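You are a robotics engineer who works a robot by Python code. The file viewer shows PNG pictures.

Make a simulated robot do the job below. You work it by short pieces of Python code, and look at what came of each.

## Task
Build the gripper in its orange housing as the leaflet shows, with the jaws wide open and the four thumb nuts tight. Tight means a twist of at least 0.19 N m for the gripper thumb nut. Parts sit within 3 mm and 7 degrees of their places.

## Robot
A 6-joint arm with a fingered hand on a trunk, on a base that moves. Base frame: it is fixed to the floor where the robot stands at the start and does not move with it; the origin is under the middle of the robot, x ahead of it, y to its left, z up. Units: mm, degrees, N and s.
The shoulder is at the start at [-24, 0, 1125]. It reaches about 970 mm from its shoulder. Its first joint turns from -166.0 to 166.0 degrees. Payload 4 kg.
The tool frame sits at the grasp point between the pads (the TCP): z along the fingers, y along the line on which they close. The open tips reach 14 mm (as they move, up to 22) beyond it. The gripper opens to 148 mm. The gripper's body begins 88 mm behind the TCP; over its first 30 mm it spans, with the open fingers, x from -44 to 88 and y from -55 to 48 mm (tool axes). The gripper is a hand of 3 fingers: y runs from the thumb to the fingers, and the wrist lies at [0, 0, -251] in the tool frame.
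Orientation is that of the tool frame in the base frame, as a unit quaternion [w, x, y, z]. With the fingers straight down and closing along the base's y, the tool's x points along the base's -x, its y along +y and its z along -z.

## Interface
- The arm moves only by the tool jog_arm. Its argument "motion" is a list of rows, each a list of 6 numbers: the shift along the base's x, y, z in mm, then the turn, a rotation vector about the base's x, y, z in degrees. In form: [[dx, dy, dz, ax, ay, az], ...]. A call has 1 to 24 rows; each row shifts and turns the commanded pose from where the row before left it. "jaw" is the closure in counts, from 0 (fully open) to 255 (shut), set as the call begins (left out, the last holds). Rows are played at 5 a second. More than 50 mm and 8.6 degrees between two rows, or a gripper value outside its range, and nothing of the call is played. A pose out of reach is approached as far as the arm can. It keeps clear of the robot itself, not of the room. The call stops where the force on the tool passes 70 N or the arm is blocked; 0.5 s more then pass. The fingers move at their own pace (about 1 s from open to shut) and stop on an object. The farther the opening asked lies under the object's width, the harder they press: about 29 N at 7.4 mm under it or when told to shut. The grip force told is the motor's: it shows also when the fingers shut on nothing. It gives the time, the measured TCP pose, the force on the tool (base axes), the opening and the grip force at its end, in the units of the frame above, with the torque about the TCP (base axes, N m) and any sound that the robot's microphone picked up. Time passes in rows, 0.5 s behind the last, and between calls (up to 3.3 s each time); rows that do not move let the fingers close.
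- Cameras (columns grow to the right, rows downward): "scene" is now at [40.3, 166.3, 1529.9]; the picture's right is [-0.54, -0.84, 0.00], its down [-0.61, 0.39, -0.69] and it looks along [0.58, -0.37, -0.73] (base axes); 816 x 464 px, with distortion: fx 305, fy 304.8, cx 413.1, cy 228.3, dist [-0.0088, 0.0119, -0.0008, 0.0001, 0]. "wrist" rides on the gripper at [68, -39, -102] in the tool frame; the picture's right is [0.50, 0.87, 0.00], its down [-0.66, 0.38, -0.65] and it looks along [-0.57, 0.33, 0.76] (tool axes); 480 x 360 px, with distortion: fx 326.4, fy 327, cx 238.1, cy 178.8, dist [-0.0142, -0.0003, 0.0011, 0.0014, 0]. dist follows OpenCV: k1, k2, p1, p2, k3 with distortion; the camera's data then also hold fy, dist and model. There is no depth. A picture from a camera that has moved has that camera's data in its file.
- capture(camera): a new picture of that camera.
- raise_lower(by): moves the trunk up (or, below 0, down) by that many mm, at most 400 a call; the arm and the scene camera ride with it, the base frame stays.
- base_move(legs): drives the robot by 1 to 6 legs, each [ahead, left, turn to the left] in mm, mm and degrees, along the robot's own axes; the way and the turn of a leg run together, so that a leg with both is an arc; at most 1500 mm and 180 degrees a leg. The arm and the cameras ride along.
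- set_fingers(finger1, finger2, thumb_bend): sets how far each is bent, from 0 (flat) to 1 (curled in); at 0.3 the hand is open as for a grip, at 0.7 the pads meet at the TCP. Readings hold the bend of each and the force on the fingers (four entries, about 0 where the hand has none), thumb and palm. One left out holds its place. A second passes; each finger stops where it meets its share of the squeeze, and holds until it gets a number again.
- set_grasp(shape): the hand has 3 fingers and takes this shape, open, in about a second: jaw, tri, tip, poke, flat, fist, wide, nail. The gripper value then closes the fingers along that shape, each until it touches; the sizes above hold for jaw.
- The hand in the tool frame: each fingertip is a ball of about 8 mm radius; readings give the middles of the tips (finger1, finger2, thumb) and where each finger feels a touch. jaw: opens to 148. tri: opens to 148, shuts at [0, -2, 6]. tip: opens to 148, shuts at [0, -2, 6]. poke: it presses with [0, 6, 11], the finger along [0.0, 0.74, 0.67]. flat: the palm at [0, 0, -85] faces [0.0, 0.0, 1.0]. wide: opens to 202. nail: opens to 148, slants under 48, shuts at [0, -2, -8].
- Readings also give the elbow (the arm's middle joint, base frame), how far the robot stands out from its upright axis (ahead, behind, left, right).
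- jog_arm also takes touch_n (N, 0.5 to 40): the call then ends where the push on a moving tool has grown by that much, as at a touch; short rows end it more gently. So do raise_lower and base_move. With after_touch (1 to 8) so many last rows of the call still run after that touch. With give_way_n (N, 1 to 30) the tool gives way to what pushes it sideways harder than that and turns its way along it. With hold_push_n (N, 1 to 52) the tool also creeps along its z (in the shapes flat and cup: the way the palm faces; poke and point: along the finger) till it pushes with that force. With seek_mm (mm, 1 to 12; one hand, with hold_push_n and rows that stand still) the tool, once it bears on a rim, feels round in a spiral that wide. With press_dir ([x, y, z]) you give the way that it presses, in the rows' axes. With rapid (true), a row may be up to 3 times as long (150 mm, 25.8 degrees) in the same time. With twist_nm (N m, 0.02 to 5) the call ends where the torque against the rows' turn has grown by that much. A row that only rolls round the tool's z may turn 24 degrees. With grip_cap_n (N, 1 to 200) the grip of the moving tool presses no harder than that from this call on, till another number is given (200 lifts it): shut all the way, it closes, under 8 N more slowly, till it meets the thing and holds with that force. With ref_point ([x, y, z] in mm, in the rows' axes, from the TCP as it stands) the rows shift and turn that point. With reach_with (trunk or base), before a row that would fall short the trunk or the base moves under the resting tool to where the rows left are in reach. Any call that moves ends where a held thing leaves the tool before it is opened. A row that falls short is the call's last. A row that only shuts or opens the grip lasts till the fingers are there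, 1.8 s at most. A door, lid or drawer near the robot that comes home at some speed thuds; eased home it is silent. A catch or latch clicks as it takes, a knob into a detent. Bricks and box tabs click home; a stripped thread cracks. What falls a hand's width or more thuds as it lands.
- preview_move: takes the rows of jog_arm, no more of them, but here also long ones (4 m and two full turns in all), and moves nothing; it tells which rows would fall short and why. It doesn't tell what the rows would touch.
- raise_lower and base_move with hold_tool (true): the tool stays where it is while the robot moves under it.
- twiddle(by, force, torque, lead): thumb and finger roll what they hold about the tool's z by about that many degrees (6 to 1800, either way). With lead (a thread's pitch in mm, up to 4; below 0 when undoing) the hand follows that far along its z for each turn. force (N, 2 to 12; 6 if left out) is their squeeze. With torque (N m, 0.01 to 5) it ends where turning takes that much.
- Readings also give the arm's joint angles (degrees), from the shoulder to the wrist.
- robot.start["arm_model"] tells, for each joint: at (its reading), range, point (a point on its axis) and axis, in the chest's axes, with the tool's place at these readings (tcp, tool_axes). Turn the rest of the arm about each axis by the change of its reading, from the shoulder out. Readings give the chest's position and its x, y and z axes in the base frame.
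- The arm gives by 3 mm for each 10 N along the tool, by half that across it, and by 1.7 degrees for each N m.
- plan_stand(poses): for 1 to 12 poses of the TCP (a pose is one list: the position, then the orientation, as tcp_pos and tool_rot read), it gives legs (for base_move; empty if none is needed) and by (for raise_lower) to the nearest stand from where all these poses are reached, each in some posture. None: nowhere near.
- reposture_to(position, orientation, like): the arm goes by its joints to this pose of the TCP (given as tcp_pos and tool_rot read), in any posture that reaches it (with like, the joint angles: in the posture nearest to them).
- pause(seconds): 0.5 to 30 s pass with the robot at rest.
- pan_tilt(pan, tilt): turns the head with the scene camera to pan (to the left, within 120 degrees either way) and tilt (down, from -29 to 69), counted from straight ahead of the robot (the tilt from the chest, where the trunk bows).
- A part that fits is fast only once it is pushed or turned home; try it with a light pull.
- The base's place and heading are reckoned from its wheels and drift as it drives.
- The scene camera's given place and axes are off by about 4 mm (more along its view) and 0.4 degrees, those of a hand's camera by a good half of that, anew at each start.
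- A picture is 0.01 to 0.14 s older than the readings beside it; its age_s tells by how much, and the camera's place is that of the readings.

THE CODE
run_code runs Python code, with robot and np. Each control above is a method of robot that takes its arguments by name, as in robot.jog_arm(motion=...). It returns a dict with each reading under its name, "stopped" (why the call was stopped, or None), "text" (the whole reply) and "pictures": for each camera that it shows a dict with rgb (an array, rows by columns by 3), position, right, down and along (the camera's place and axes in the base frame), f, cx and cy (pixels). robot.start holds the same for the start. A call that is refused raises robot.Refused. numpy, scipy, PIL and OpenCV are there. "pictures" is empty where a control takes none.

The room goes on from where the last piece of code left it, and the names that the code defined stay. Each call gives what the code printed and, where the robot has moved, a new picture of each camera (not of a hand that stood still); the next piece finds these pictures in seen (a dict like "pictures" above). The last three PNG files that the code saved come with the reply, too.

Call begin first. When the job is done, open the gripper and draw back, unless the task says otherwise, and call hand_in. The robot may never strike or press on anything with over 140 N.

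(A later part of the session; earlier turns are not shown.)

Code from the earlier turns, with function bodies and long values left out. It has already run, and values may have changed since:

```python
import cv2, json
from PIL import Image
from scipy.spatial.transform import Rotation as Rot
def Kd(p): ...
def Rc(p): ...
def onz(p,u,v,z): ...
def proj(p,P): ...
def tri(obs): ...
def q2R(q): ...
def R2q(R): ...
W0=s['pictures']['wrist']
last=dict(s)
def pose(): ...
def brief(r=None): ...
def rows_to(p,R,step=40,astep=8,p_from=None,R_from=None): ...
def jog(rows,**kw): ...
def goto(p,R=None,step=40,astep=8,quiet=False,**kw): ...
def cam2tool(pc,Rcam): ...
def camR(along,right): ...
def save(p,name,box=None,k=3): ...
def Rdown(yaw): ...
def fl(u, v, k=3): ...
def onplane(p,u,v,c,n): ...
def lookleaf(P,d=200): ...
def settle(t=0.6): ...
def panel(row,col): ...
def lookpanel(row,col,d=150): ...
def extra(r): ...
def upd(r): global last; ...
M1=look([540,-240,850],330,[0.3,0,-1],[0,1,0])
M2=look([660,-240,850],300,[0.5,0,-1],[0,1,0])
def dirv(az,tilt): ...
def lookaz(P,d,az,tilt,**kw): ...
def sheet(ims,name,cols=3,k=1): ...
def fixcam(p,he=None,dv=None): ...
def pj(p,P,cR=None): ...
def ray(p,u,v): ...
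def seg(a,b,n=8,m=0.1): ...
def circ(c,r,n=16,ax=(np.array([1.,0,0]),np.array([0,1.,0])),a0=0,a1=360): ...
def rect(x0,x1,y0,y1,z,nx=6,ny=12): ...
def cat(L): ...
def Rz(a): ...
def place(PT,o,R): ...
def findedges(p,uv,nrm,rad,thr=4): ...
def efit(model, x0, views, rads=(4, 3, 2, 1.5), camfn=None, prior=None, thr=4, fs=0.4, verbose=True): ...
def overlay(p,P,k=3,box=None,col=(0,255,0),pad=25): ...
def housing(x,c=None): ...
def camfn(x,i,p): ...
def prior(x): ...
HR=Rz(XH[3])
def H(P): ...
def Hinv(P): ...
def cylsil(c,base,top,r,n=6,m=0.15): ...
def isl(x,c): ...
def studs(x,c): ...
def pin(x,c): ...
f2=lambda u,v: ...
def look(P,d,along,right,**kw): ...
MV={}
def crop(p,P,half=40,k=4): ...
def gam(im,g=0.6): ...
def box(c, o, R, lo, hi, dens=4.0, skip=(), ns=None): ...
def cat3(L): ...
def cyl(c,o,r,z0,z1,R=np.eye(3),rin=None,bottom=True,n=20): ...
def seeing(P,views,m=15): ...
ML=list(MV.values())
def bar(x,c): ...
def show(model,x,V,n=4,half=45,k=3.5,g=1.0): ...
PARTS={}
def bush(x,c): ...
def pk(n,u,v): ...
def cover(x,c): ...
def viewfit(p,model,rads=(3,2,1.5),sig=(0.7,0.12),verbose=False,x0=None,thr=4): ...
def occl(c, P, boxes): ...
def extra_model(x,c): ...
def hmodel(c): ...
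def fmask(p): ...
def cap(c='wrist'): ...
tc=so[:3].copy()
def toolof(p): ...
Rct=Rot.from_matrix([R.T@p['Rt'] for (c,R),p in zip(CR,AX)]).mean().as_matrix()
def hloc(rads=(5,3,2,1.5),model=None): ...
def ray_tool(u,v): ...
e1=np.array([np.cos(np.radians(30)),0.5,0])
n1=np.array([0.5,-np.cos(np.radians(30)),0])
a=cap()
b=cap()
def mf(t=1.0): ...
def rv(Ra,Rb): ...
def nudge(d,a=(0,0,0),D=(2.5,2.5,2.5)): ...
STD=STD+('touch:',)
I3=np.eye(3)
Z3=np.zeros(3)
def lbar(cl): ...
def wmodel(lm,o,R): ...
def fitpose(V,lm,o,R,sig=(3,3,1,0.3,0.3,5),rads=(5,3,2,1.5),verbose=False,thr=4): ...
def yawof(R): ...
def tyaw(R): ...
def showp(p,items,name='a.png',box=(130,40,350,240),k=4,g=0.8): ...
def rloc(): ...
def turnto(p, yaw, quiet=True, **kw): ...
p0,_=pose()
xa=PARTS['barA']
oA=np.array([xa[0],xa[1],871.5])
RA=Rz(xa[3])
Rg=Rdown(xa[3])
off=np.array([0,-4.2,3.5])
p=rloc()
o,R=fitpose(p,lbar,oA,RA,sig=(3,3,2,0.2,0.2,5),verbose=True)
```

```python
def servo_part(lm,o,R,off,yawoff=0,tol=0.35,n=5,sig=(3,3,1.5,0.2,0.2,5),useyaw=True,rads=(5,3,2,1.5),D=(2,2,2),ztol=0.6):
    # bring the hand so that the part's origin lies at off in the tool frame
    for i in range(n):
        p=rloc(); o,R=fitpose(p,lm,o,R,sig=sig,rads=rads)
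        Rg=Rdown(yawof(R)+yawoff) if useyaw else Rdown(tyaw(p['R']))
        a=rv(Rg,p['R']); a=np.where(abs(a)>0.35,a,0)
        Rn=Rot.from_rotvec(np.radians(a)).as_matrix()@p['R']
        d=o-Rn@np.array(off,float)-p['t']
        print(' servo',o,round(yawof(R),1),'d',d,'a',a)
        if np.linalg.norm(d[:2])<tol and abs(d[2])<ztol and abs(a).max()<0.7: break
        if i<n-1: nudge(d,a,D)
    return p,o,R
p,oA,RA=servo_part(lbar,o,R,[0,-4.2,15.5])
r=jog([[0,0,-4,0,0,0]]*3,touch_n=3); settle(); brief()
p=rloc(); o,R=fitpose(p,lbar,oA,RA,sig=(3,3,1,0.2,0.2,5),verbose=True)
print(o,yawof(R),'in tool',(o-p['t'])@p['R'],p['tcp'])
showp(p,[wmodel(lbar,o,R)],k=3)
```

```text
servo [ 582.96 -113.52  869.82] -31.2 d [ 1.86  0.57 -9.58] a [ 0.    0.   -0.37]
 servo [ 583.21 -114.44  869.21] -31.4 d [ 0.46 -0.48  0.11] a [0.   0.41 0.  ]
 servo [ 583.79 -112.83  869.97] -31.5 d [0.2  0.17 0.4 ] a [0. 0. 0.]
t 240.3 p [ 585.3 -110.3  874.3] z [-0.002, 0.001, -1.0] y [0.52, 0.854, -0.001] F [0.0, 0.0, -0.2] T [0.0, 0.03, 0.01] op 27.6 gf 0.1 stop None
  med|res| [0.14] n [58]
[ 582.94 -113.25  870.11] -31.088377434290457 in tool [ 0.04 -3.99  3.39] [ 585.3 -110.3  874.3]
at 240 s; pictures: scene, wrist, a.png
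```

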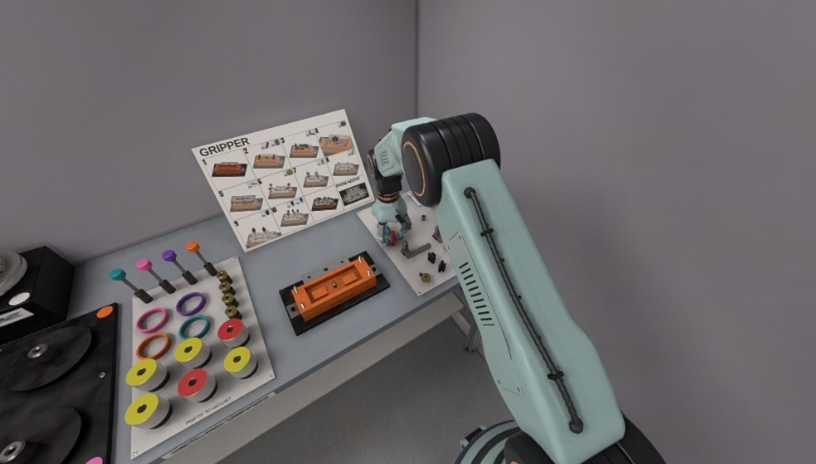

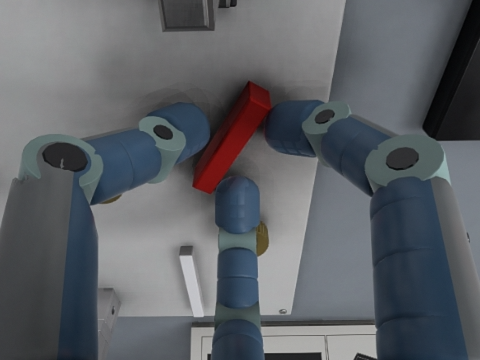

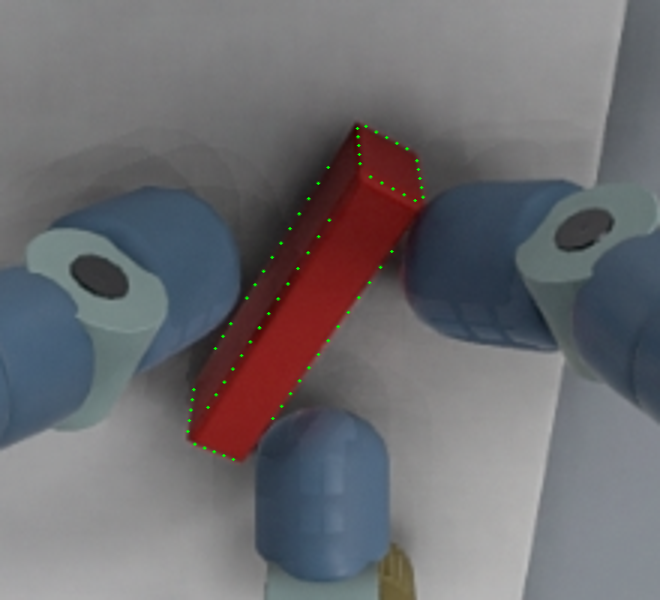

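```python
def fing(): print('   op',last['opening'],'gf',last['grip_force'],'ff',last['finger forces'],'tips',last['fingertips'],'touch',last.get('touch'))
def inhand(lm,ot,Rt,sig=(2,2,2,4,4,4),rads=(5,3,2,1.5),p=None,verbose=True,thr=4):
    p=p or rloc(); o,R=fitpose(p,lm,p['t']+p['R']@ot,p['R']@Rt,sig=sig,rads=rads,verbose=verbose,thr=thr)
    ot2=(o-p['t'])@p['R']; Rt2=p['R'].T@R
    if verbose: print(' in hand',ot2,'rot vs before',rv(Rt2,Rt))
    return p,ot2,Rt2,wmodel(lm,o,R)
ot=(o-p['t'])@p['R']; Rt=p['R'].T@R
r=jog([[0]*6]*5,jaw=255,grip_cap_n=4); settle(); brief(); fing()
p,ot,Rt,f=inhand(lbar,ot,Rt); a=showp(p,[f],None,k=3)
r=jog([[0,0,4,0,0,0]]*3+[[0,0,10,0,0,0]]*3); settle(); brief(); fing()
p,ot,Rt,f=inhand(lbar,ot,Rt); b=showp(p,[f],None,k=3)
save(np.hstack([a,b]),'a.png',k=1)
```

```text
t 242.6 p [ 585.4 -110.3  874.3] z [-0.002, 0.001, -1.0] y [0.52, 0.854, -0.001] F [0.5, -0.4, 0.4] T [0.0, 0.0, 0.04] op 13.8 gf 4.0 stop None
   op 13.8 gf 4.0 ff [2.2, 2.3, 0.0, 0.0, 4.7, 0.1] tips [[10.3, 5.6, 5.6], [-10.4, 6.6, 5.2], [-0.3, -15.1, 6.6]] touch [[9.5, 0.4, 4.8], [-9.8, 0.4, 4.6], [0.5, -9.0, 5.1]]
  med|res| [0.2] n [45]
 in hand [ 0.7  -4.67  0.55] rot vs before [-1.41  1.99  0.71]
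t 244.8 p [ 585.8 -110.7  916.1] z [-0.002, 0.001, -1.0] y [0.52, 0.854, -0.001] F [0.2, 0.0, -0.6] T [-0.03, 0.0, 0.02] op 13.3 gf 3.7 stop None
   op 13.3 gf 3.7 ff [1.6, 2.1, 0.0, 0.0, 3.8, 0.1] tips [[7.8, 7.1, 3.9], [-9.1, 5.6, 4.8], [-0.3, -15.1, 6.6]] touch [[9.5, -0.3, 5.4], [-8.8, -0.5, 4.5], [0.1, -8.7, 5.2]]
  med|res| [0.17] n [43]
 in hand [ 0.64 -4.22  0.42] rot vs before [ 0.31 -0.19  0.3 ]
at 245 s; pictures: scene, wrist, a.png
```

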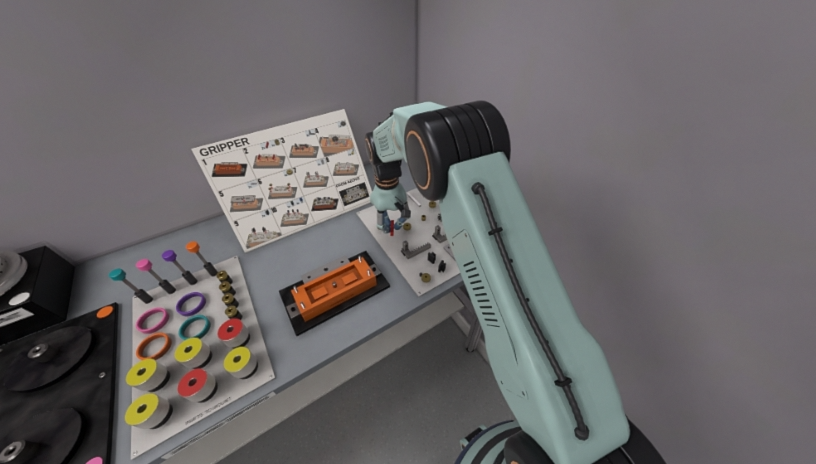

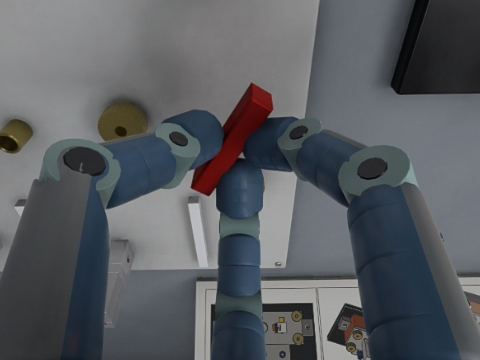

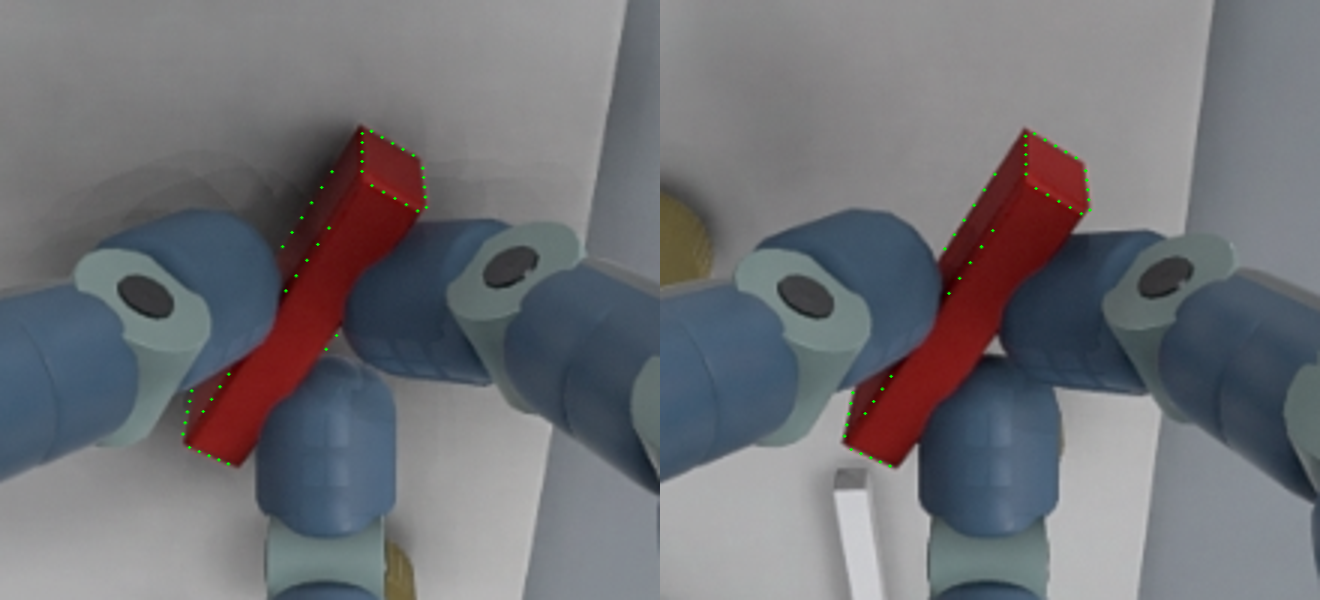

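```python
settle(3); fing(); p,ot,Rt,f=inhand(lbar,ot,Rt)
def down(dist,step=1.0,F=1.5,verbose=False,**kw):
    r=jog([[0,0,-step,0,0,0]]*int(round(dist/step)),touch_n=F,**kw); return r
jog([[0,0,-10,0,0,0]]*4); r=down(8,0.7,1.5); brief(); print(mf()); p,ot,Rt,f=inhand(lbar,ot,Rt)
jog([[0]*6]*4,jaw=208); settle(); p,ot,Rt,f=inhand(lbar,ot,Rt)
print(p['t']+p['R']@ot, p['tcp'])
```

```text
op 13.8 gf 4.1 ff [2.2, 2.1, 0.0, 0.0, 4.4, 0.0] tips [[8.2, 5.5, 4.2], [-9.1, 5.6, 4.8], [-0.3, -15.1, 6.6]] touch [[8.2, 0.0, 5.4], [-8.6, 0.2, 5.2], [-0.2, -9.3, 4.3]]
  med|res| [0.14] n [44]
 in hand [ 0.62 -4.48  0.33] rot vs before [-0.86  0.72 -0.92]
  >> stopped in row 8: the force on the tool changed by as much as was asked; the commanded pose now lies on the row's line, as far along as the tool got
t 251.0 p [ 585.6 -110.   872. ] z [-0.004, -0.001, -1.0] y [0.52, 0.854, -0.003] F [-0.6, 0.0, 1.2] T [-0.01, 0.02, 0.01] op 13.8 gf 4.1 stop stopped in row 8: the force on the tool changed by as much as was asked; the commanded pose now lies on the row's line, as far along as the tool got
[-0.16 -0.07  0.81]
  med|res| [0.19] n [47]
 in hand [ 0.67 -4.67 -0.  ] rot vs before [-0.05  0.67  0.69]
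  med|res| [0.22] n [60]
 in hand [ 0.67 -3.48 -0.16] rot vs before [ 4.82 -0.15 -0.63]
[ 581.76 -113.73  872.72] [ 585.6 -110.   871.8]
at 254 s; pictures: scene, wrist
```

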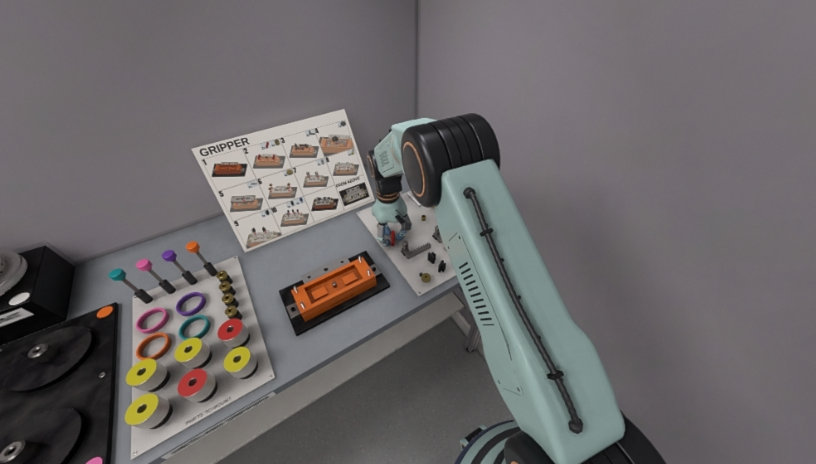

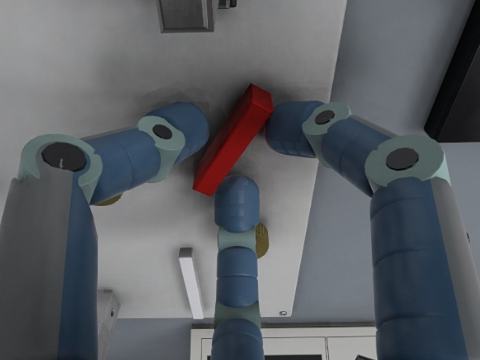

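```python
def freefit(lm,o,R,p=None,**kw):
    p=p or rloc(); o,R=fitpose(p,lm,o,R,sig=kw.pop('sig',(3,3,1.5,0.2,0.2,5)),**kw); print(' free',o,round(yawof(R),1),'in tool',(o-p['t'])@p['R'],'tcp',p['tcp'],p['t']); return p,o,R
p,oA,RA=freefit(lbar,oA,RA,p)
a=showp(p,[wmodel(lbar,oA,RA)],None,k=3)
p,oA,RA=servo_part(lbar,oA,RA,[0,-4.2,4.0],ztol=0.4)
p,oA,RA=freefit(lbar,oA,RA,p); ot=(oA-p['t'])@p['R']; Rt=p['R'].T@RA
r=jog([[0]*6]*8,jaw=229,grip_cap_n=4); settle(); brief(); fing()
p,ot,Rt,f=inhand(lbar,ot,Rt); b=showp(p,[f],None,k=3)
p,_,_=freefit(lbar,oA,RA,p)
save(np.hstack([a,b]),'a.png',k=1)
```

```text
free [ 582.26 -114.    870.62] -32.1 in tool [ 0.1  -3.46  1.94] tcp [ 585.6 -110.   871.8] [ 584.15 -111.11  872.56]
 servo [ 582.25 -114.    870.62] -32.0 d [0.34 0.66 2.06] a [ 0.    0.   -0.66]
 servo [ 582.43 -112.89  870.58] -31.9 d [0.03 0.06 0.09] a [0. 0. 0.]
 free [ 582.44 -112.89  870.57] -31.9 in tool [-0.   -4.12  3.93] tcp [ 587.3 -110.1  875.4] [ 584.64 -109.4   874.49]
t 258.9 p [ 587.3 -110.1  875.4] z [-0.004, 0.001, -1.0] y [0.531, 0.848, -0.001] F [-0.3, -0.3, -0.2] T [-0.01, -0.02, 0.0] op 13.9 gf 0.9 stop None
   op 13.9 gf 0.9 ff [0.5, 0.5, 0.0, 0.0, 1.0, 0.1] tips [[13.9, 7.9, 4.6], [-11.7, 7.4, 5.2], [-0.3, -14.4, 5.8]] touch [[13.7, 2.4, 4.1], [-11.5, 2.2, 5.3], [0.1, -6.5, 6.5]]
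  med|res| [0.23] n [47]
 in hand [ 0.53 -3.    1.94] rot vs before [-0.14  3.29  0.23]
 free [ 583.36 -111.41  870.71] -32.5 in tool [ 0.01 -2.38  3.89] tcp [ 587.3 -110.1  875.4] [ 584.65 -109.4   874.59]
at 259 s; pictures: scene, wrist, a.png
```

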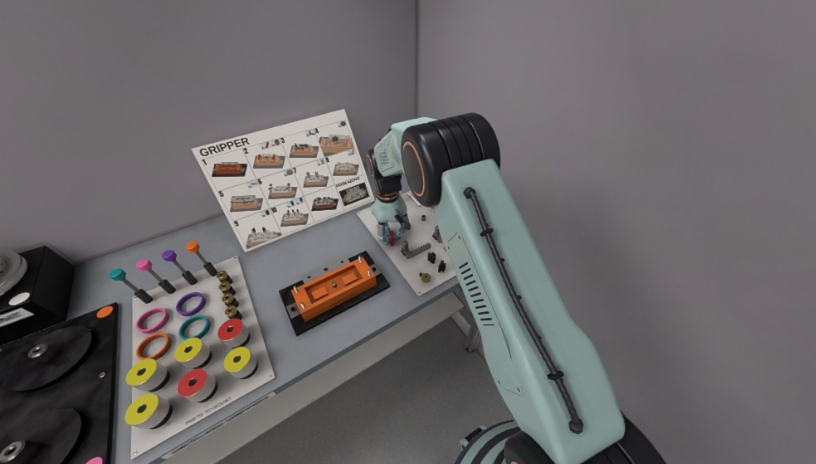

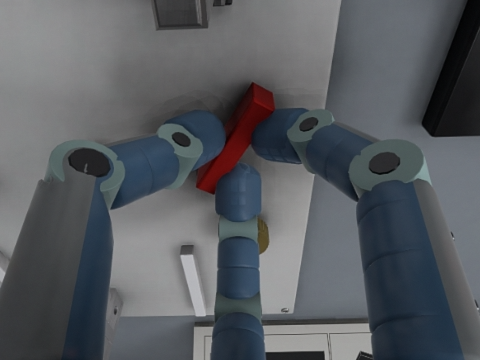

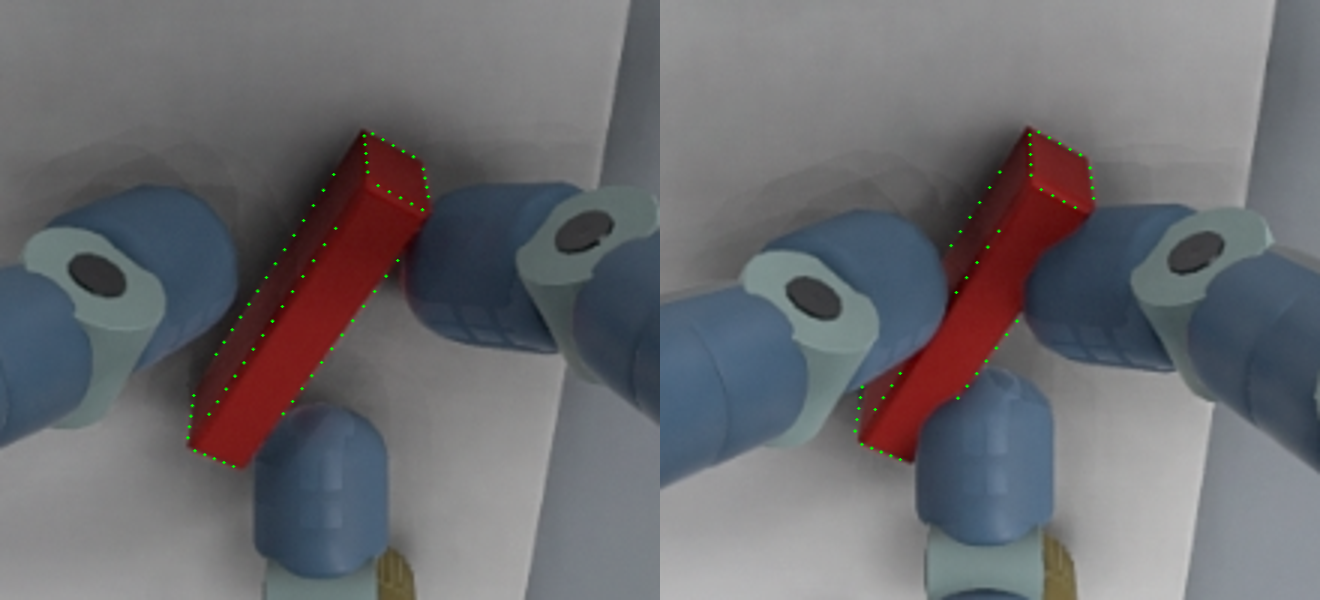

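```python
r=jog([[0]*6]*8,jaw=234,grip_cap_n=2.5); settle(); fing()
p,o,R=freefit(lbar,oA,RA); ot=(o-p['t'])@p['R']; Rt=p['R'].T@R
p,ot1,Rt1,f=inhand(lbar,ot,Rt,p=p); a=showp(p,[f],None,k=3)
r=jog([[0,0,4,0,0,0]]*3+[[0,0,10,0,0,0]]*3); settle(); fing()
p,ot1,Rt1,f=inhand(lbar,ot,Rt); 
p,ot2,Rt2,f=inhand(lbar,ot,Rt,sig=(2,2,1,.3,.3,3),p=p);b=showp(p,[f],None,k=3)
save(np.hstack([a,b]),'a.png',k=1)
```

```text
op 13.2 gf 2.3 ff [1.3, 1.2, 0.0, 0.0, 2.4, 0.0] tips [[12.2, 6.7, 4.9], [-10.2, 6.4, 4.4], [0.8, -14.7, 6.2]] touch [[11.9, 1.6, 5.1], [-11.3, 3.5, 7.0], [0.2, -7.9, 6.4]]
 free [ 583.29 -111.5   870.94] -32.9 in tool [-0.02 -2.36  3.54] tcp [ 587.3 -110.1  875.3] [ 584.53 -109.5   874.48]
  med|res| [0.21] n [43]
 in hand [ 0.48 -2.97  1.63] rot vs before [-0.64  3.07 -0.62]
   op 13.2 gf 2.4 ff [1.3, 1.3, 0.0, 0.1, 2.5, 0.0] tips [[12.2, 6.7, 4.9], [-10.2, 6.4, 4.4], [0.8, -14.7, 6.2]] touch [[12.1, 2.9, 4.9], [-10.1, 1.6, 7.6], [-0.4, -7.8, 6.5]]
  med|res| [0.15] n [42]
 in hand [ 0.38 -2.79  1.69] rot vs before [-0.17  3.22 -0.71]
  med|res| [0.15] n [42]
 in hand [-0.15 -2.25  3.62] rot vs before [-0.18  0.22 -0.07]
at 264 s; pictures: scene, wrist, a.png
```

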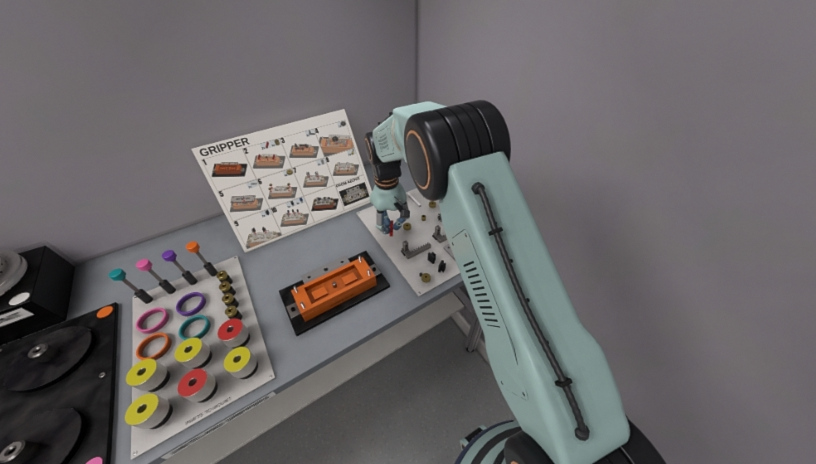

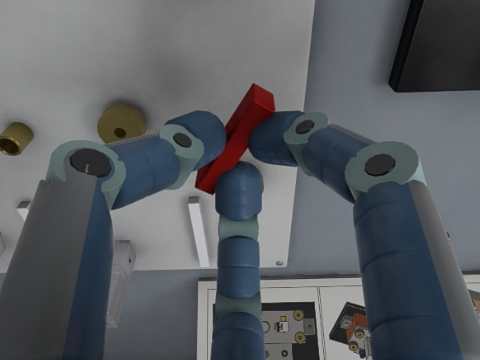

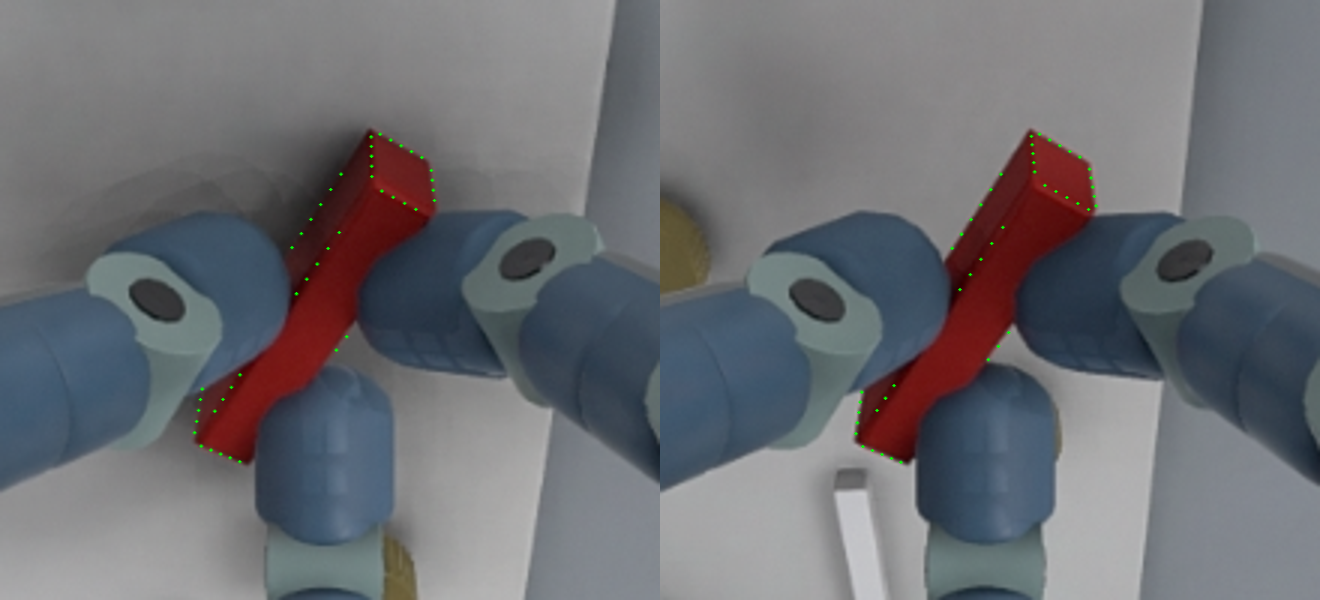

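```python
HELD=None
def hullmask(p,P,grow=3):
    uv=pj(p,P).astype(np.float32); m=np.zeros(p['mask'].shape,np.uint8)
    cv2.fillConvexPoly(m,cv2.convexHull(uv).round().astype(np.int32),1)
    return cv2.dilate(m,np.ones((2*grow+1,)*2,np.uint8))>0
def hloc(rads=(5,3,2,1.5),model=None,verbose=False):
    p=rloc(); m0=p['mask'].copy()
    if HELD is not None:
        lm,ot,Rt=HELD[:3]; P=lm(np.array([100.,0,100]))[0]
        p['mask']=m0|hullmask(p,(P@Rt.T+ot)@p['R'].T+p['t'])
    viewfit(p,model or HMODEL,rads=rads,sig=(1.5,0.3),verbose=verbose); p['mask']=m0; p['t'],p['R']=toolof(p); return p
HMODEL=hmodel
def held_in_H(p):
    lm,ot,Rt=HELD[:3]; return Hinv(p['t']+p['R']@ot), HR.T@p['R']@Rt
def servo_place(oH,RH,tol=0.2,ztol=0.6,n=7,atol=0.6,D=(2,2,2),useyaw=True):
    lm,ot,Rt=HELD[:3]
    for i in range(n):
        p=hloc(); Rg=HR@RH@Rt.T; a=rv(Rg,p['R'])
        if not useyaw:
            zc=(p['R']@Rt)[:,2]; zg=(HR@RH)[:,2]; a=np.degrees(np.cross(zc,zg))
        e=H(oH)-(p['t']+p['R']@ot)
        print(' place err',e,'ang',a)
        if np.linalg.norm(e[:2])<tol and abs(e[2])<ztol and abs(a).max()<atol: break
        a=np.where(abs(a)>0.7*atol,a,0)
        Rn=Rot.from_rotvec(np.radians(a)).as_matrix()@p['R']
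        d=H(oH)-Rn@ot-p['t']
        if i<n-1: nudge(d*(1 if np.linalg.norm(d)>0.8 else 0.7),a,D)
    return p
def heldf(p): return wmodel(HELD[0],p['t']+p['R']@HELD[1],p['R']@HELD[2])
HELD=(lbar,ot2,Rt2)
p0,_=pose(); goto([p0[0],p0[1],965],None,quiet=True)
turnto(H([0,-58.7,62]),0); goto(H([0,-58.7,30]),None,quiet=True); settle()
p=servo_place([0,-61,13.9+3],I3)
_,ot3,Rt3,f=inhand(lbar,ot2,Rt2,sig=(2,2,0.3,.3,.3,3),p=p)
showp(p,[heldf(p),hmodel],box=(80,0,400,240),k=3.5)
```

```text
place err [  0.91  -0.54 -10.3 ] ang [ 0.29 -0.38  0.4 ]
 place err [ 0.45 -0.17  0.68] ang [ 0.3  -0.34  0.45]
 place err [-0.07  0.15 -0.53] ang [ 0.24 -0.31 -0.12]
  med|res| [0.17] n [44]
 in hand [-0.19 -2.8   3.37] rot vs before [-0.17  0.04 -0.01]
at 271 s; pictures: scene, wrist, a.png
```

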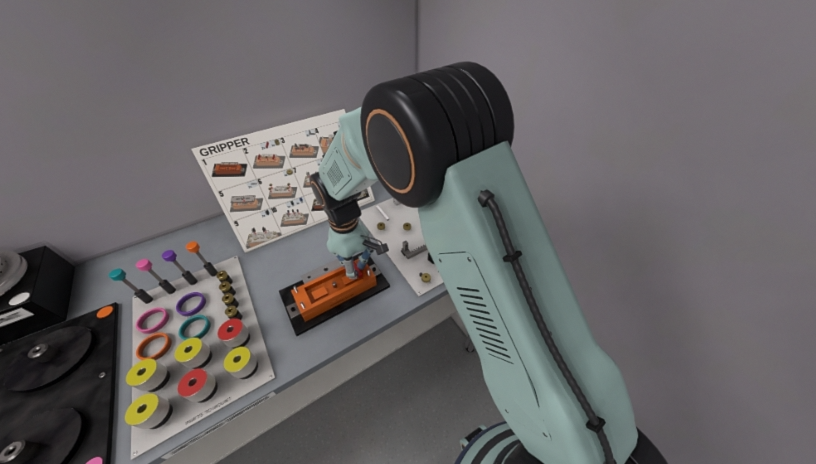

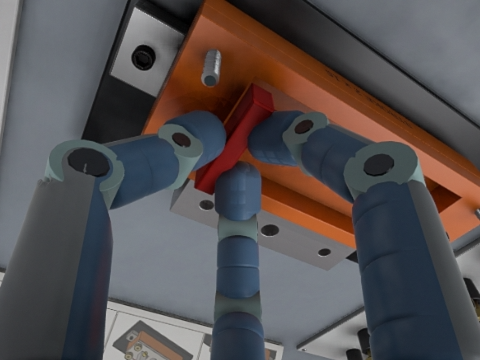

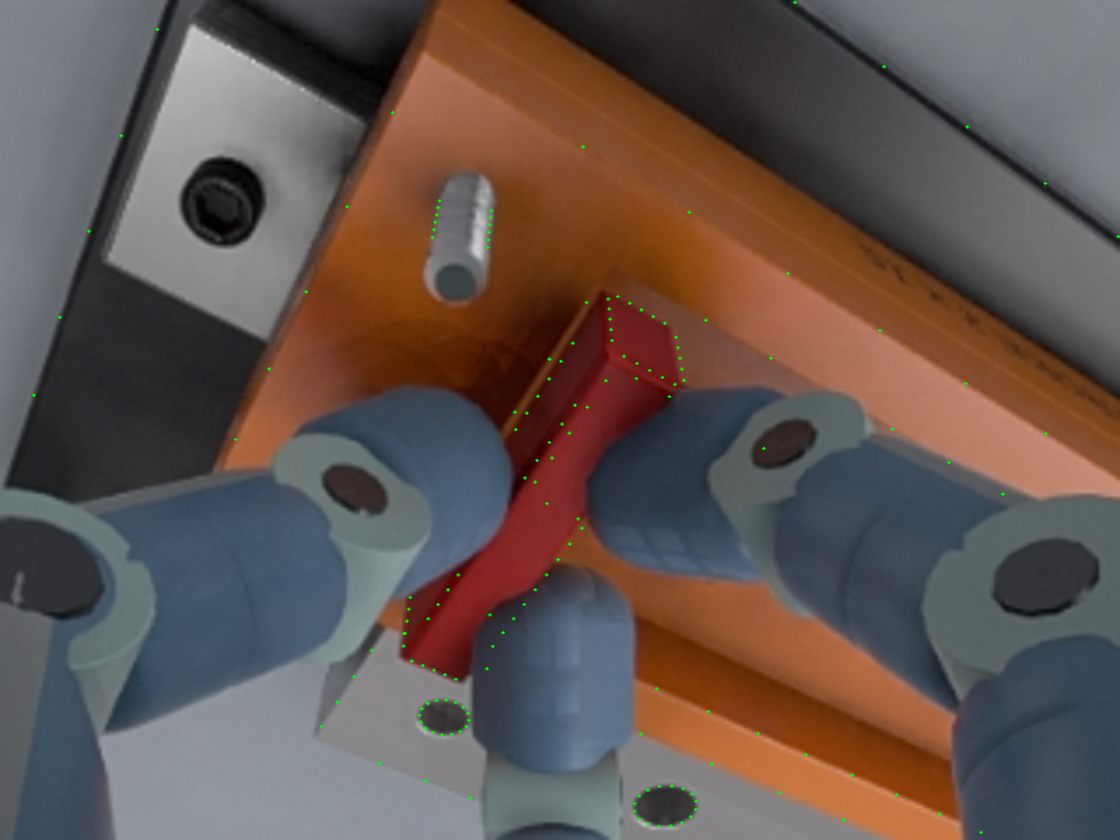

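```python
def housing(x,c=None):
    cx,cy,z,yaw,ox,oy,ix,iy,hx,hy,hz,r0,r1=x[:13]
    L=rect(-ox,ox,-oy,oy,0,12,28)+rect(-ix,ix,-iy,iy,0,10,22)+[circ([hx,0,hz],r0),circ([hx,hy,hz],r1),circ([hx,-hy,hz],r1)]
    return place(cat(L),np.array([cx,cy,z]),Rz(yaw))
def refit_held(p=None,sig=(2,2,0.3,.3,.3,3),**kw):
    global HELD
    p,ot,Rt,f=inhand(HELD[0],HELD[1],HELD[2],sig=sig,p=p,**kw); HELD=(HELD[0],ot,Rt); return p
fing(); refit_held()
p=servo_place([0,-61,13.9+3],I3); refit_held(p); print(held_in_H(p)[0])
for i in range(3):
    jog([[0,0,-1,0,0,0]]*2,touch_n=2); F=mf(); p=hloc(); refit_held(p,verbose=False); o,R=held_in_H(p); print(o,rv(R,I3),'tool',Hinv(p['t']),F,HELD[1])
showp(p,[heldf(p),hmodel],box=(140,40,340,220),k=4)
```

```text
op 13.6 gf 2.5 ff [1.3, 1.3, 0.0, 0.0, 2.6, 0.1] tips [[11.6, 6.7, 4.5], [-10.2, 6.4, 4.4], [0.8, -14.7, 6.2]] touch [[11.1, 2.2, 4.8], [-11.4, 1.9, 6.9], [0.1, -8.4, 5.7]]
  med|res| [0.12] n [42]
 in hand [-0.19 -2.78  3.36] rot vs before [-0.15 -0.03 -0.09]
 place err [-0.08  0.69 -0.79] ang [ 0.08 -0.26 -0.21]
 place err [ 0.18 -0.12  0.06] ang [ 0.1  -0.29 -0.19]
 place err [-0.1  -0.37  0.22] ang [ 0.08 -0.27 -0.19]
 place err [-0.    0.04 -0.07] ang [ 0.07 -0.27 -0.21]
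  med|res| [0.2] n [46]
 in hand [ 0.   -2.36  3.92] rot vs before [-0.43  0.36 -0.54]
[ -0.19 -60.62  16.41]
[ -0.13 -60.59  14.77] [0.62 0.73 0.83] tool [ -0.18 -58.22  18.74] [-0.07 -0.27 -0.12] [-0.03 -2.36  3.97]
[ -0.2  -60.65  12.38] [1.02 0.51 1.  ] tool [ -0.19 -58.27  16.13] [ 0.05 -0.07  0.03] [ 0.02 -2.38  3.74]
[ -0.28 -60.79  10.76] [0.91 0.68 1.1 ] tool [ -0.16 -58.3   14.42] [ 0.53 -0.04  1.06] [ 0.14 -2.49  3.66]
at 281 s; pictures: scene, wrist, a.png
```

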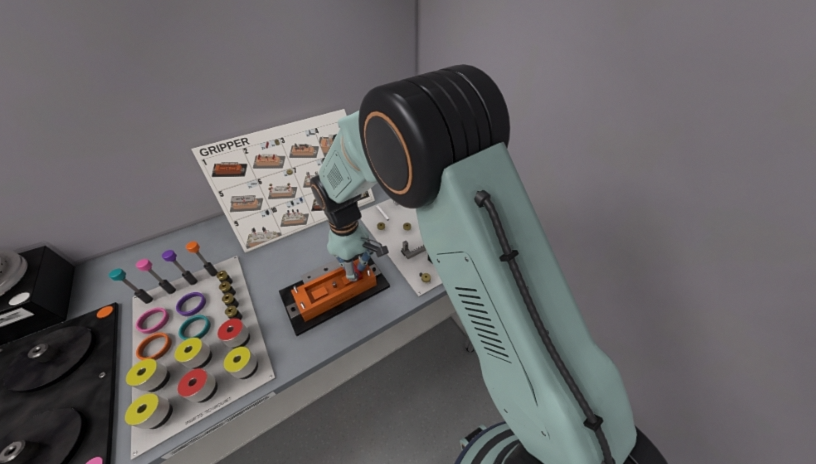

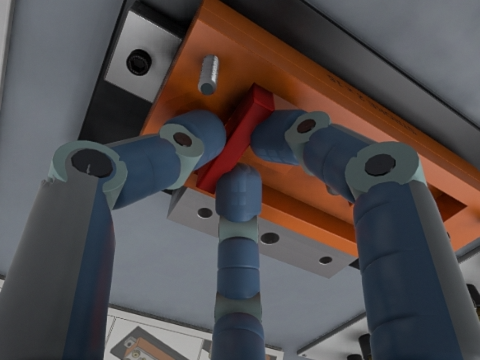

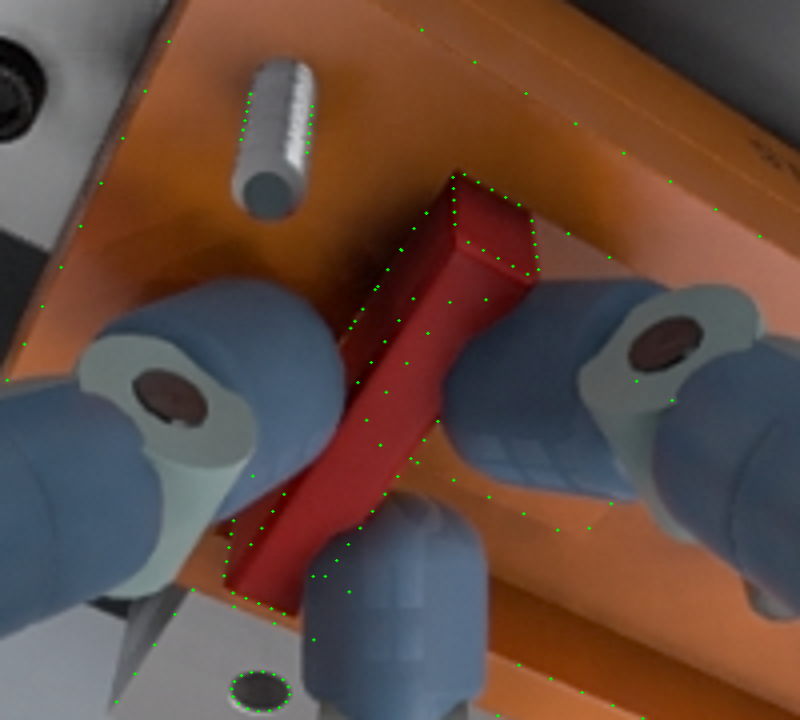

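```python
r=jog([[0]*6]*6,jaw=215); settle(); HELD=None
jog([[0,0,8,0,0,0]]*4,jaw=150); settle()
p=hloc(); o,R=fitpose(p,lbar,H([0,-60.9,-1]),HR,sig=(2,2,1,.5,.5,2),verbose=True); print(Hinv(o),rv(R,HR))
showp(p,[wmodel(lbar,o,R)],box=(120,0,360,180),k=3.5)
```

```text
med|res| [0.14] n [39]
[ -1.62 -61.64   0.82] [ 0.39  0.12 -0.15]
at 285 s; pictures: scene, wrist, a.png
```

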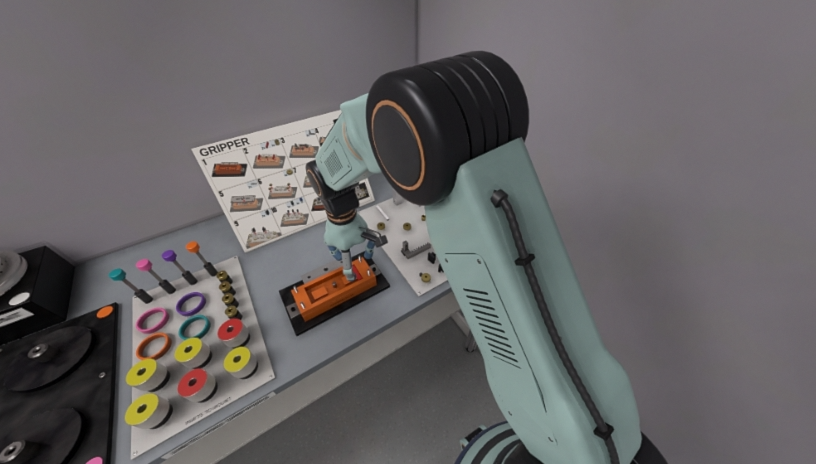

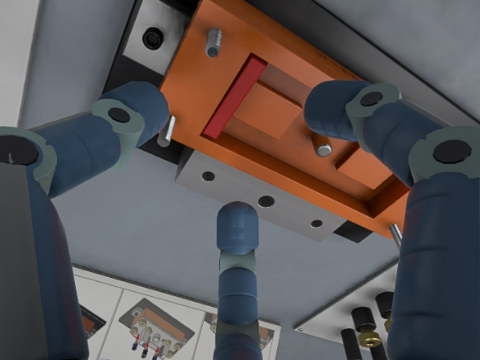

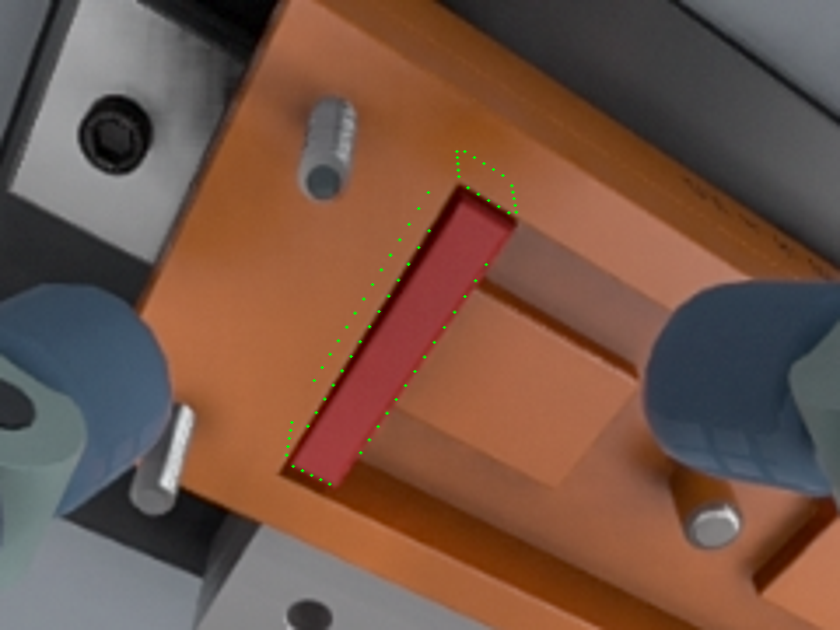

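```python
T={}
T['yel1']=tri([pk('c180',278,267),pk('d180',291,16),pk('c-90',180,195),pk('d-90',415,217),(M1,*f2(897,363)),(M2,*f2(984,716))])
T['yel2']=tri([pk('c180',355,267),pk('d180',401,16),pk('c-90',188,248),pk('d-90',392,273),(M1,*f2(1046,363))])
T['blue1']=tri([pk('c180',284,181),pk('c-90',291,195),(M1,*f2(877,196)),(M2,*f2(939,482))])
T['blue2']=tri([pk('c180',372,180),pk('c-90',283,248),(M1,*f2(1015,196)),(M2,*f2(1113,483))])
T['green']=tri([pk('c180',343,63),pk('c-90',394,232),(M1,*f2(926,41)),(M2,*f2(983,287))])
T['gear']=tri([pk('c180',204,234),pk('c-90',197,102),(M1,*f2(736,350)),(M2,*f2(766,679))])
for k,v in T.items(): print(k,*v)
def stack(x,c):
    o=np.array([x[0],x[1],0]); cl=c-o
    L=cylsil(cl,[0,0,857],[0,0,x[3]],x[2],4,0.2); a=np.degrees(np.arctan2(cl[1],cl[0])); L.append(circ([0,0,857.3],x[2],9,a0=a-60,a1=a+60))
    L.append(circ([0,0,x[3]],x[2],8,a0=a-70,a1=a+70))
    L+=cylsil(cl,[0,0,x[5]],[0,0,x[6]],x[4],4,0.2)+[circ([0,0,x[6]],x[4],9,a0=a+100,a1=a+260),circ([0,0,x[5]],x[4],7,a0=a-60,a1=a+60)]
    return place(cat(L),o,I3)
ims=[]
for nm,r0,z1,r1,h in [('yel1',8,872,6,12),('yel2',8,872,6,12),('blue1',8,868,6.5,14),('blue2',8,868,6.5,14),('green',9.5,868,7,22)]:
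    P=T[nm][0]; V=seeing(P,ML); x=efit(stack,[P[0],P[1],r0,z1,r1,P[2]-h,P[2]],V,rads=(3,2,1.5)); PARTS[nm]=x; print(nm,x)
    if nm[-1]!='2': ims+=show(stack,x,[MV['c180'],MV['c-90'],M1,M2],4,36,4.5,g=0.6)
sheet(ims,'a.png',4)
```

```text
yel1 [ 560.63 -346.75  889.56] [0.51, 0.84, 0.5, 0.87, 0.28, 0.38]
yel2 [ 560.4  -401.87  889.2 ] [0.45, 0.85, 1.43, 1.58, 0.39]
blue1 [ 630.4  -346.77  890.44] [0.51, 1.02, 0.64, 0.4]
blue2 [ 630.48 -401.8   889.26] [0.45, 1.43, 0.93, 0.88]
green [ 700.13 -372.61  897.42] [0.42, 0.45, 0.37, 0.46]
gear [ 574.85 -292.18  869.53] [0.67, 0.83, 0.79, 0.38]
  med|res| [0.15, 0.11, 0.14, 0.12, 0.19, 0.17] n [45, 47, 46, 47, 48, 46]
yel1 [ 560.14 -346.51    7.76  873.16    5.74  880.67  891.57]
  med|res| [0.17, 0.18, 0.11, 0.09, 0.1] n [45, 47, 45, 47, 47]
yel2 [ 559.86 -401.35    7.75  873.25    5.65  880.69  891.83]
  med|res| [0.18, 0.19, 0.17, 0.25, 0.14] n [37, 24, 26, 27, 39]
blue1 [  630.12  -346.91     9.23   869.6      8.79   882.65 37635.53]
code21:10: RuntimeWarning: invalid value encountered in sqrt
  k=min(r/D,0.99); o1=r*(k*v+np.sqrt(1-k*k)*s_); o2=r*(k*v-np.sqrt(1-k*k)*s_)
  med|res| [0.2, 0.17, 0.05, 0.21, 0.09] n [30, 19, 23, 25, 25]
blue2 [ 629.8  -401.73    9.21  869.54    6.66  878.04 2751.8 ]
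  med|res| [0.21, 0.17, 0.23, 0.14] n [45, 47, 47, 48]
green [ 699.91 -372.24   10.76  869.48    7.84  870.4   896.1 ]
at 285 s; pictures: a.png
```

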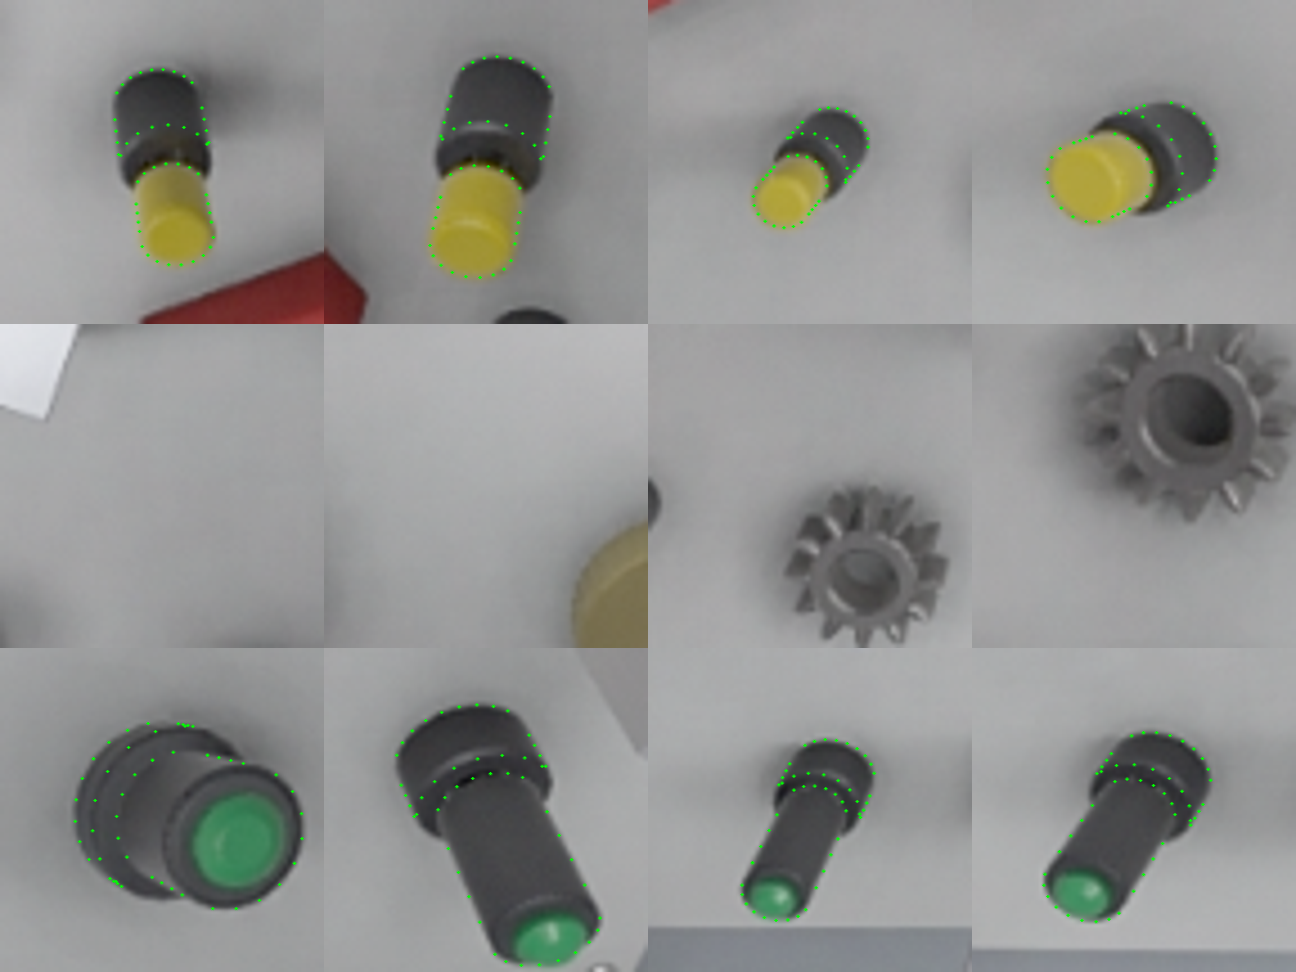

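```python
FD=np.array([[0.866,0.5],[-0.866,0.5],[0,-1.]])
def jaw2r(j): return (148*(1-j/255)+16)/2
def finger_pts(r,shape='tip'):
    ch=[(r,6,8.2),(r+17,-13.5,10.5),(r+30-(r-15)*0.3,-44,13),(45,-100,14)] if shape=='tip' else [(r,-8,8.2),(r+21,-19,10.5),(r+40-(r-15)*0.4,-47,13),(48,-100,14)]
    o=[]
    for d in FD:
        for a,b in zip(ch[:-1],ch[1:]):
            for t in np.linspace(0,1,8):
                q=np.array(a)*(1-t)+np.array(b)*t; o.append([q[0]*d[0],q[0]*d[1],q[1],q[2]])
    return np.array(o)
OBS={'yel1':('c',560.1,-346.5,7.8,891.7),'yel2':('c',559.9,-401.4,7.8,891.7),'blue1':('c',630,-346.8,9,891),'blue2':('c',630,-401.7,9,891),'green':('c',700,-372.3,10,898),'gear':('c',574.9,-292.2,19,871),
 'nutA':('c',643.3,-107.8,12,872),'nutB':('c',598.5,-173,12,872),'nutC':('c',639,-296.5,12,872),'nutD':('c',412.9,-113.6,12,872),'knob':('c',438.6,-313,13,882),'cover':('b',438.6,-313,36,95,865)}
def clear(t,R,j,obs=None,shape='tip',skip=()):
    F=finger_pts(jaw2r(j),shape); P=F[:,:3]@R.T+t; best=(99,None)
    for k,o in (obs or OBS).items():
        if k in skip: continue
        if o[0]=='c': dr=np.maximum(np.hypot(P[:,0]-o[1],P[:,1]-o[2])-o[3],0); dz=np.maximum(P[:,2]-o[4],0)
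        else: dr=np.hypot(np.maximum(abs(P[:,0]-o[1])-o[3],0),np.maximum(abs(P[:,1]-o[2])-o[4],0)); dz=np.maximum(P[:,2]-o[5],0)
        d=(np.hypot(dr,dz)-F[:,3]).min()
        if d<best[0]: best=(round(float(d),1),k)
    return best
oB=np.array([517,-369.6,870.8]);RB=Rz(-64.3)
for yaw in(-64.3,-244.3):
    for dx in(-4,0,4):
        Rg=Rdown(yaw); print(yaw,dx,[clear(oB-Rg@np.array([dx,-3,4]),Rg,j) for j in(210,216)])
```

```text
-64.3 -4 [(-1.8, 'yel2'), (-0.6, 'yel2')]
-64.3 0 [(-5.5, 'yel2'), (-3.9, 'yel2')]
-64.3 4 [(-9.2, 'yel2'), (-7.8, 'yel2')]
-244.3 -4 [(-4.9, 'yel1'), (-3.4, 'yel1')]
-244.3 0 [(-6.2, 'yel1'), (-4.6, 'yel1')]
-244.3 4 [(-6.2, 'yel1'), (-4.6, 'yel1')]
at 285 s; pictures: none, as the robot has not moved
```

```python
OBS['yel1']=('c',560.1,-346.5,5.9,891.7);OBS['yel2']=('c',559.9,-401.4,5.9,891.7)
Rg=Rdown(-64.3); off=np.array([-7,-3,4.0]); print(clear(oB-Rg@off,Rg,214))
p0,_=pose(); goto([p0[0],p0[1],965],None,quiet=True,jaw=214)
turnto(oB-Rg@off+[0,0,90],-64.3)
goto(oB-Rg@off+[0,0,24],Rg,quiet=True); settle()
p,oB,RB=freefit(lbar,oB,RB)
p,oB,RB=servo_part(lbar,oB,RB,off+[0,0,14],sig=(3,3,.7,.2,.2,5))
showp(p,[wmodel(lbar,oB,RB)],k=3)
```

```text
(3.4, 'yel2')
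 free [ 518.94 -369.39  870.52] -64.3 in tool [-8.26 -2.05 27.01] tcp [ 518.2 -362.2  898.1] [ 516.96 -361.04  897.5 ]
 servo [ 518.98 -369.41  870.44] -64.4 d [ 1.66 -0.75 -9.07] a [0.   0.45 0.  ]
 servo [ 518.06 -370.62  870.13] -64.3 d [0.13 0.42 0.81] a [0. 0. 0.]
 servo [ 518.13 -370.15  870.24] -64.6 d [-0.44 -0.63 -0.49] a [0. 0. 0.]
 servo [ 517.77 -370.41  870.17] -64.4 d [0.22 0.5  0.01] a [ 0.   -0.35  0.  ]
 servo [ 517.8  -370.1   870.32] -64.5 d [ 0.96 -0.31 -0.09] a [0. 0. 0.]
at 296 s; pictures: scene, wrist, a.png
```

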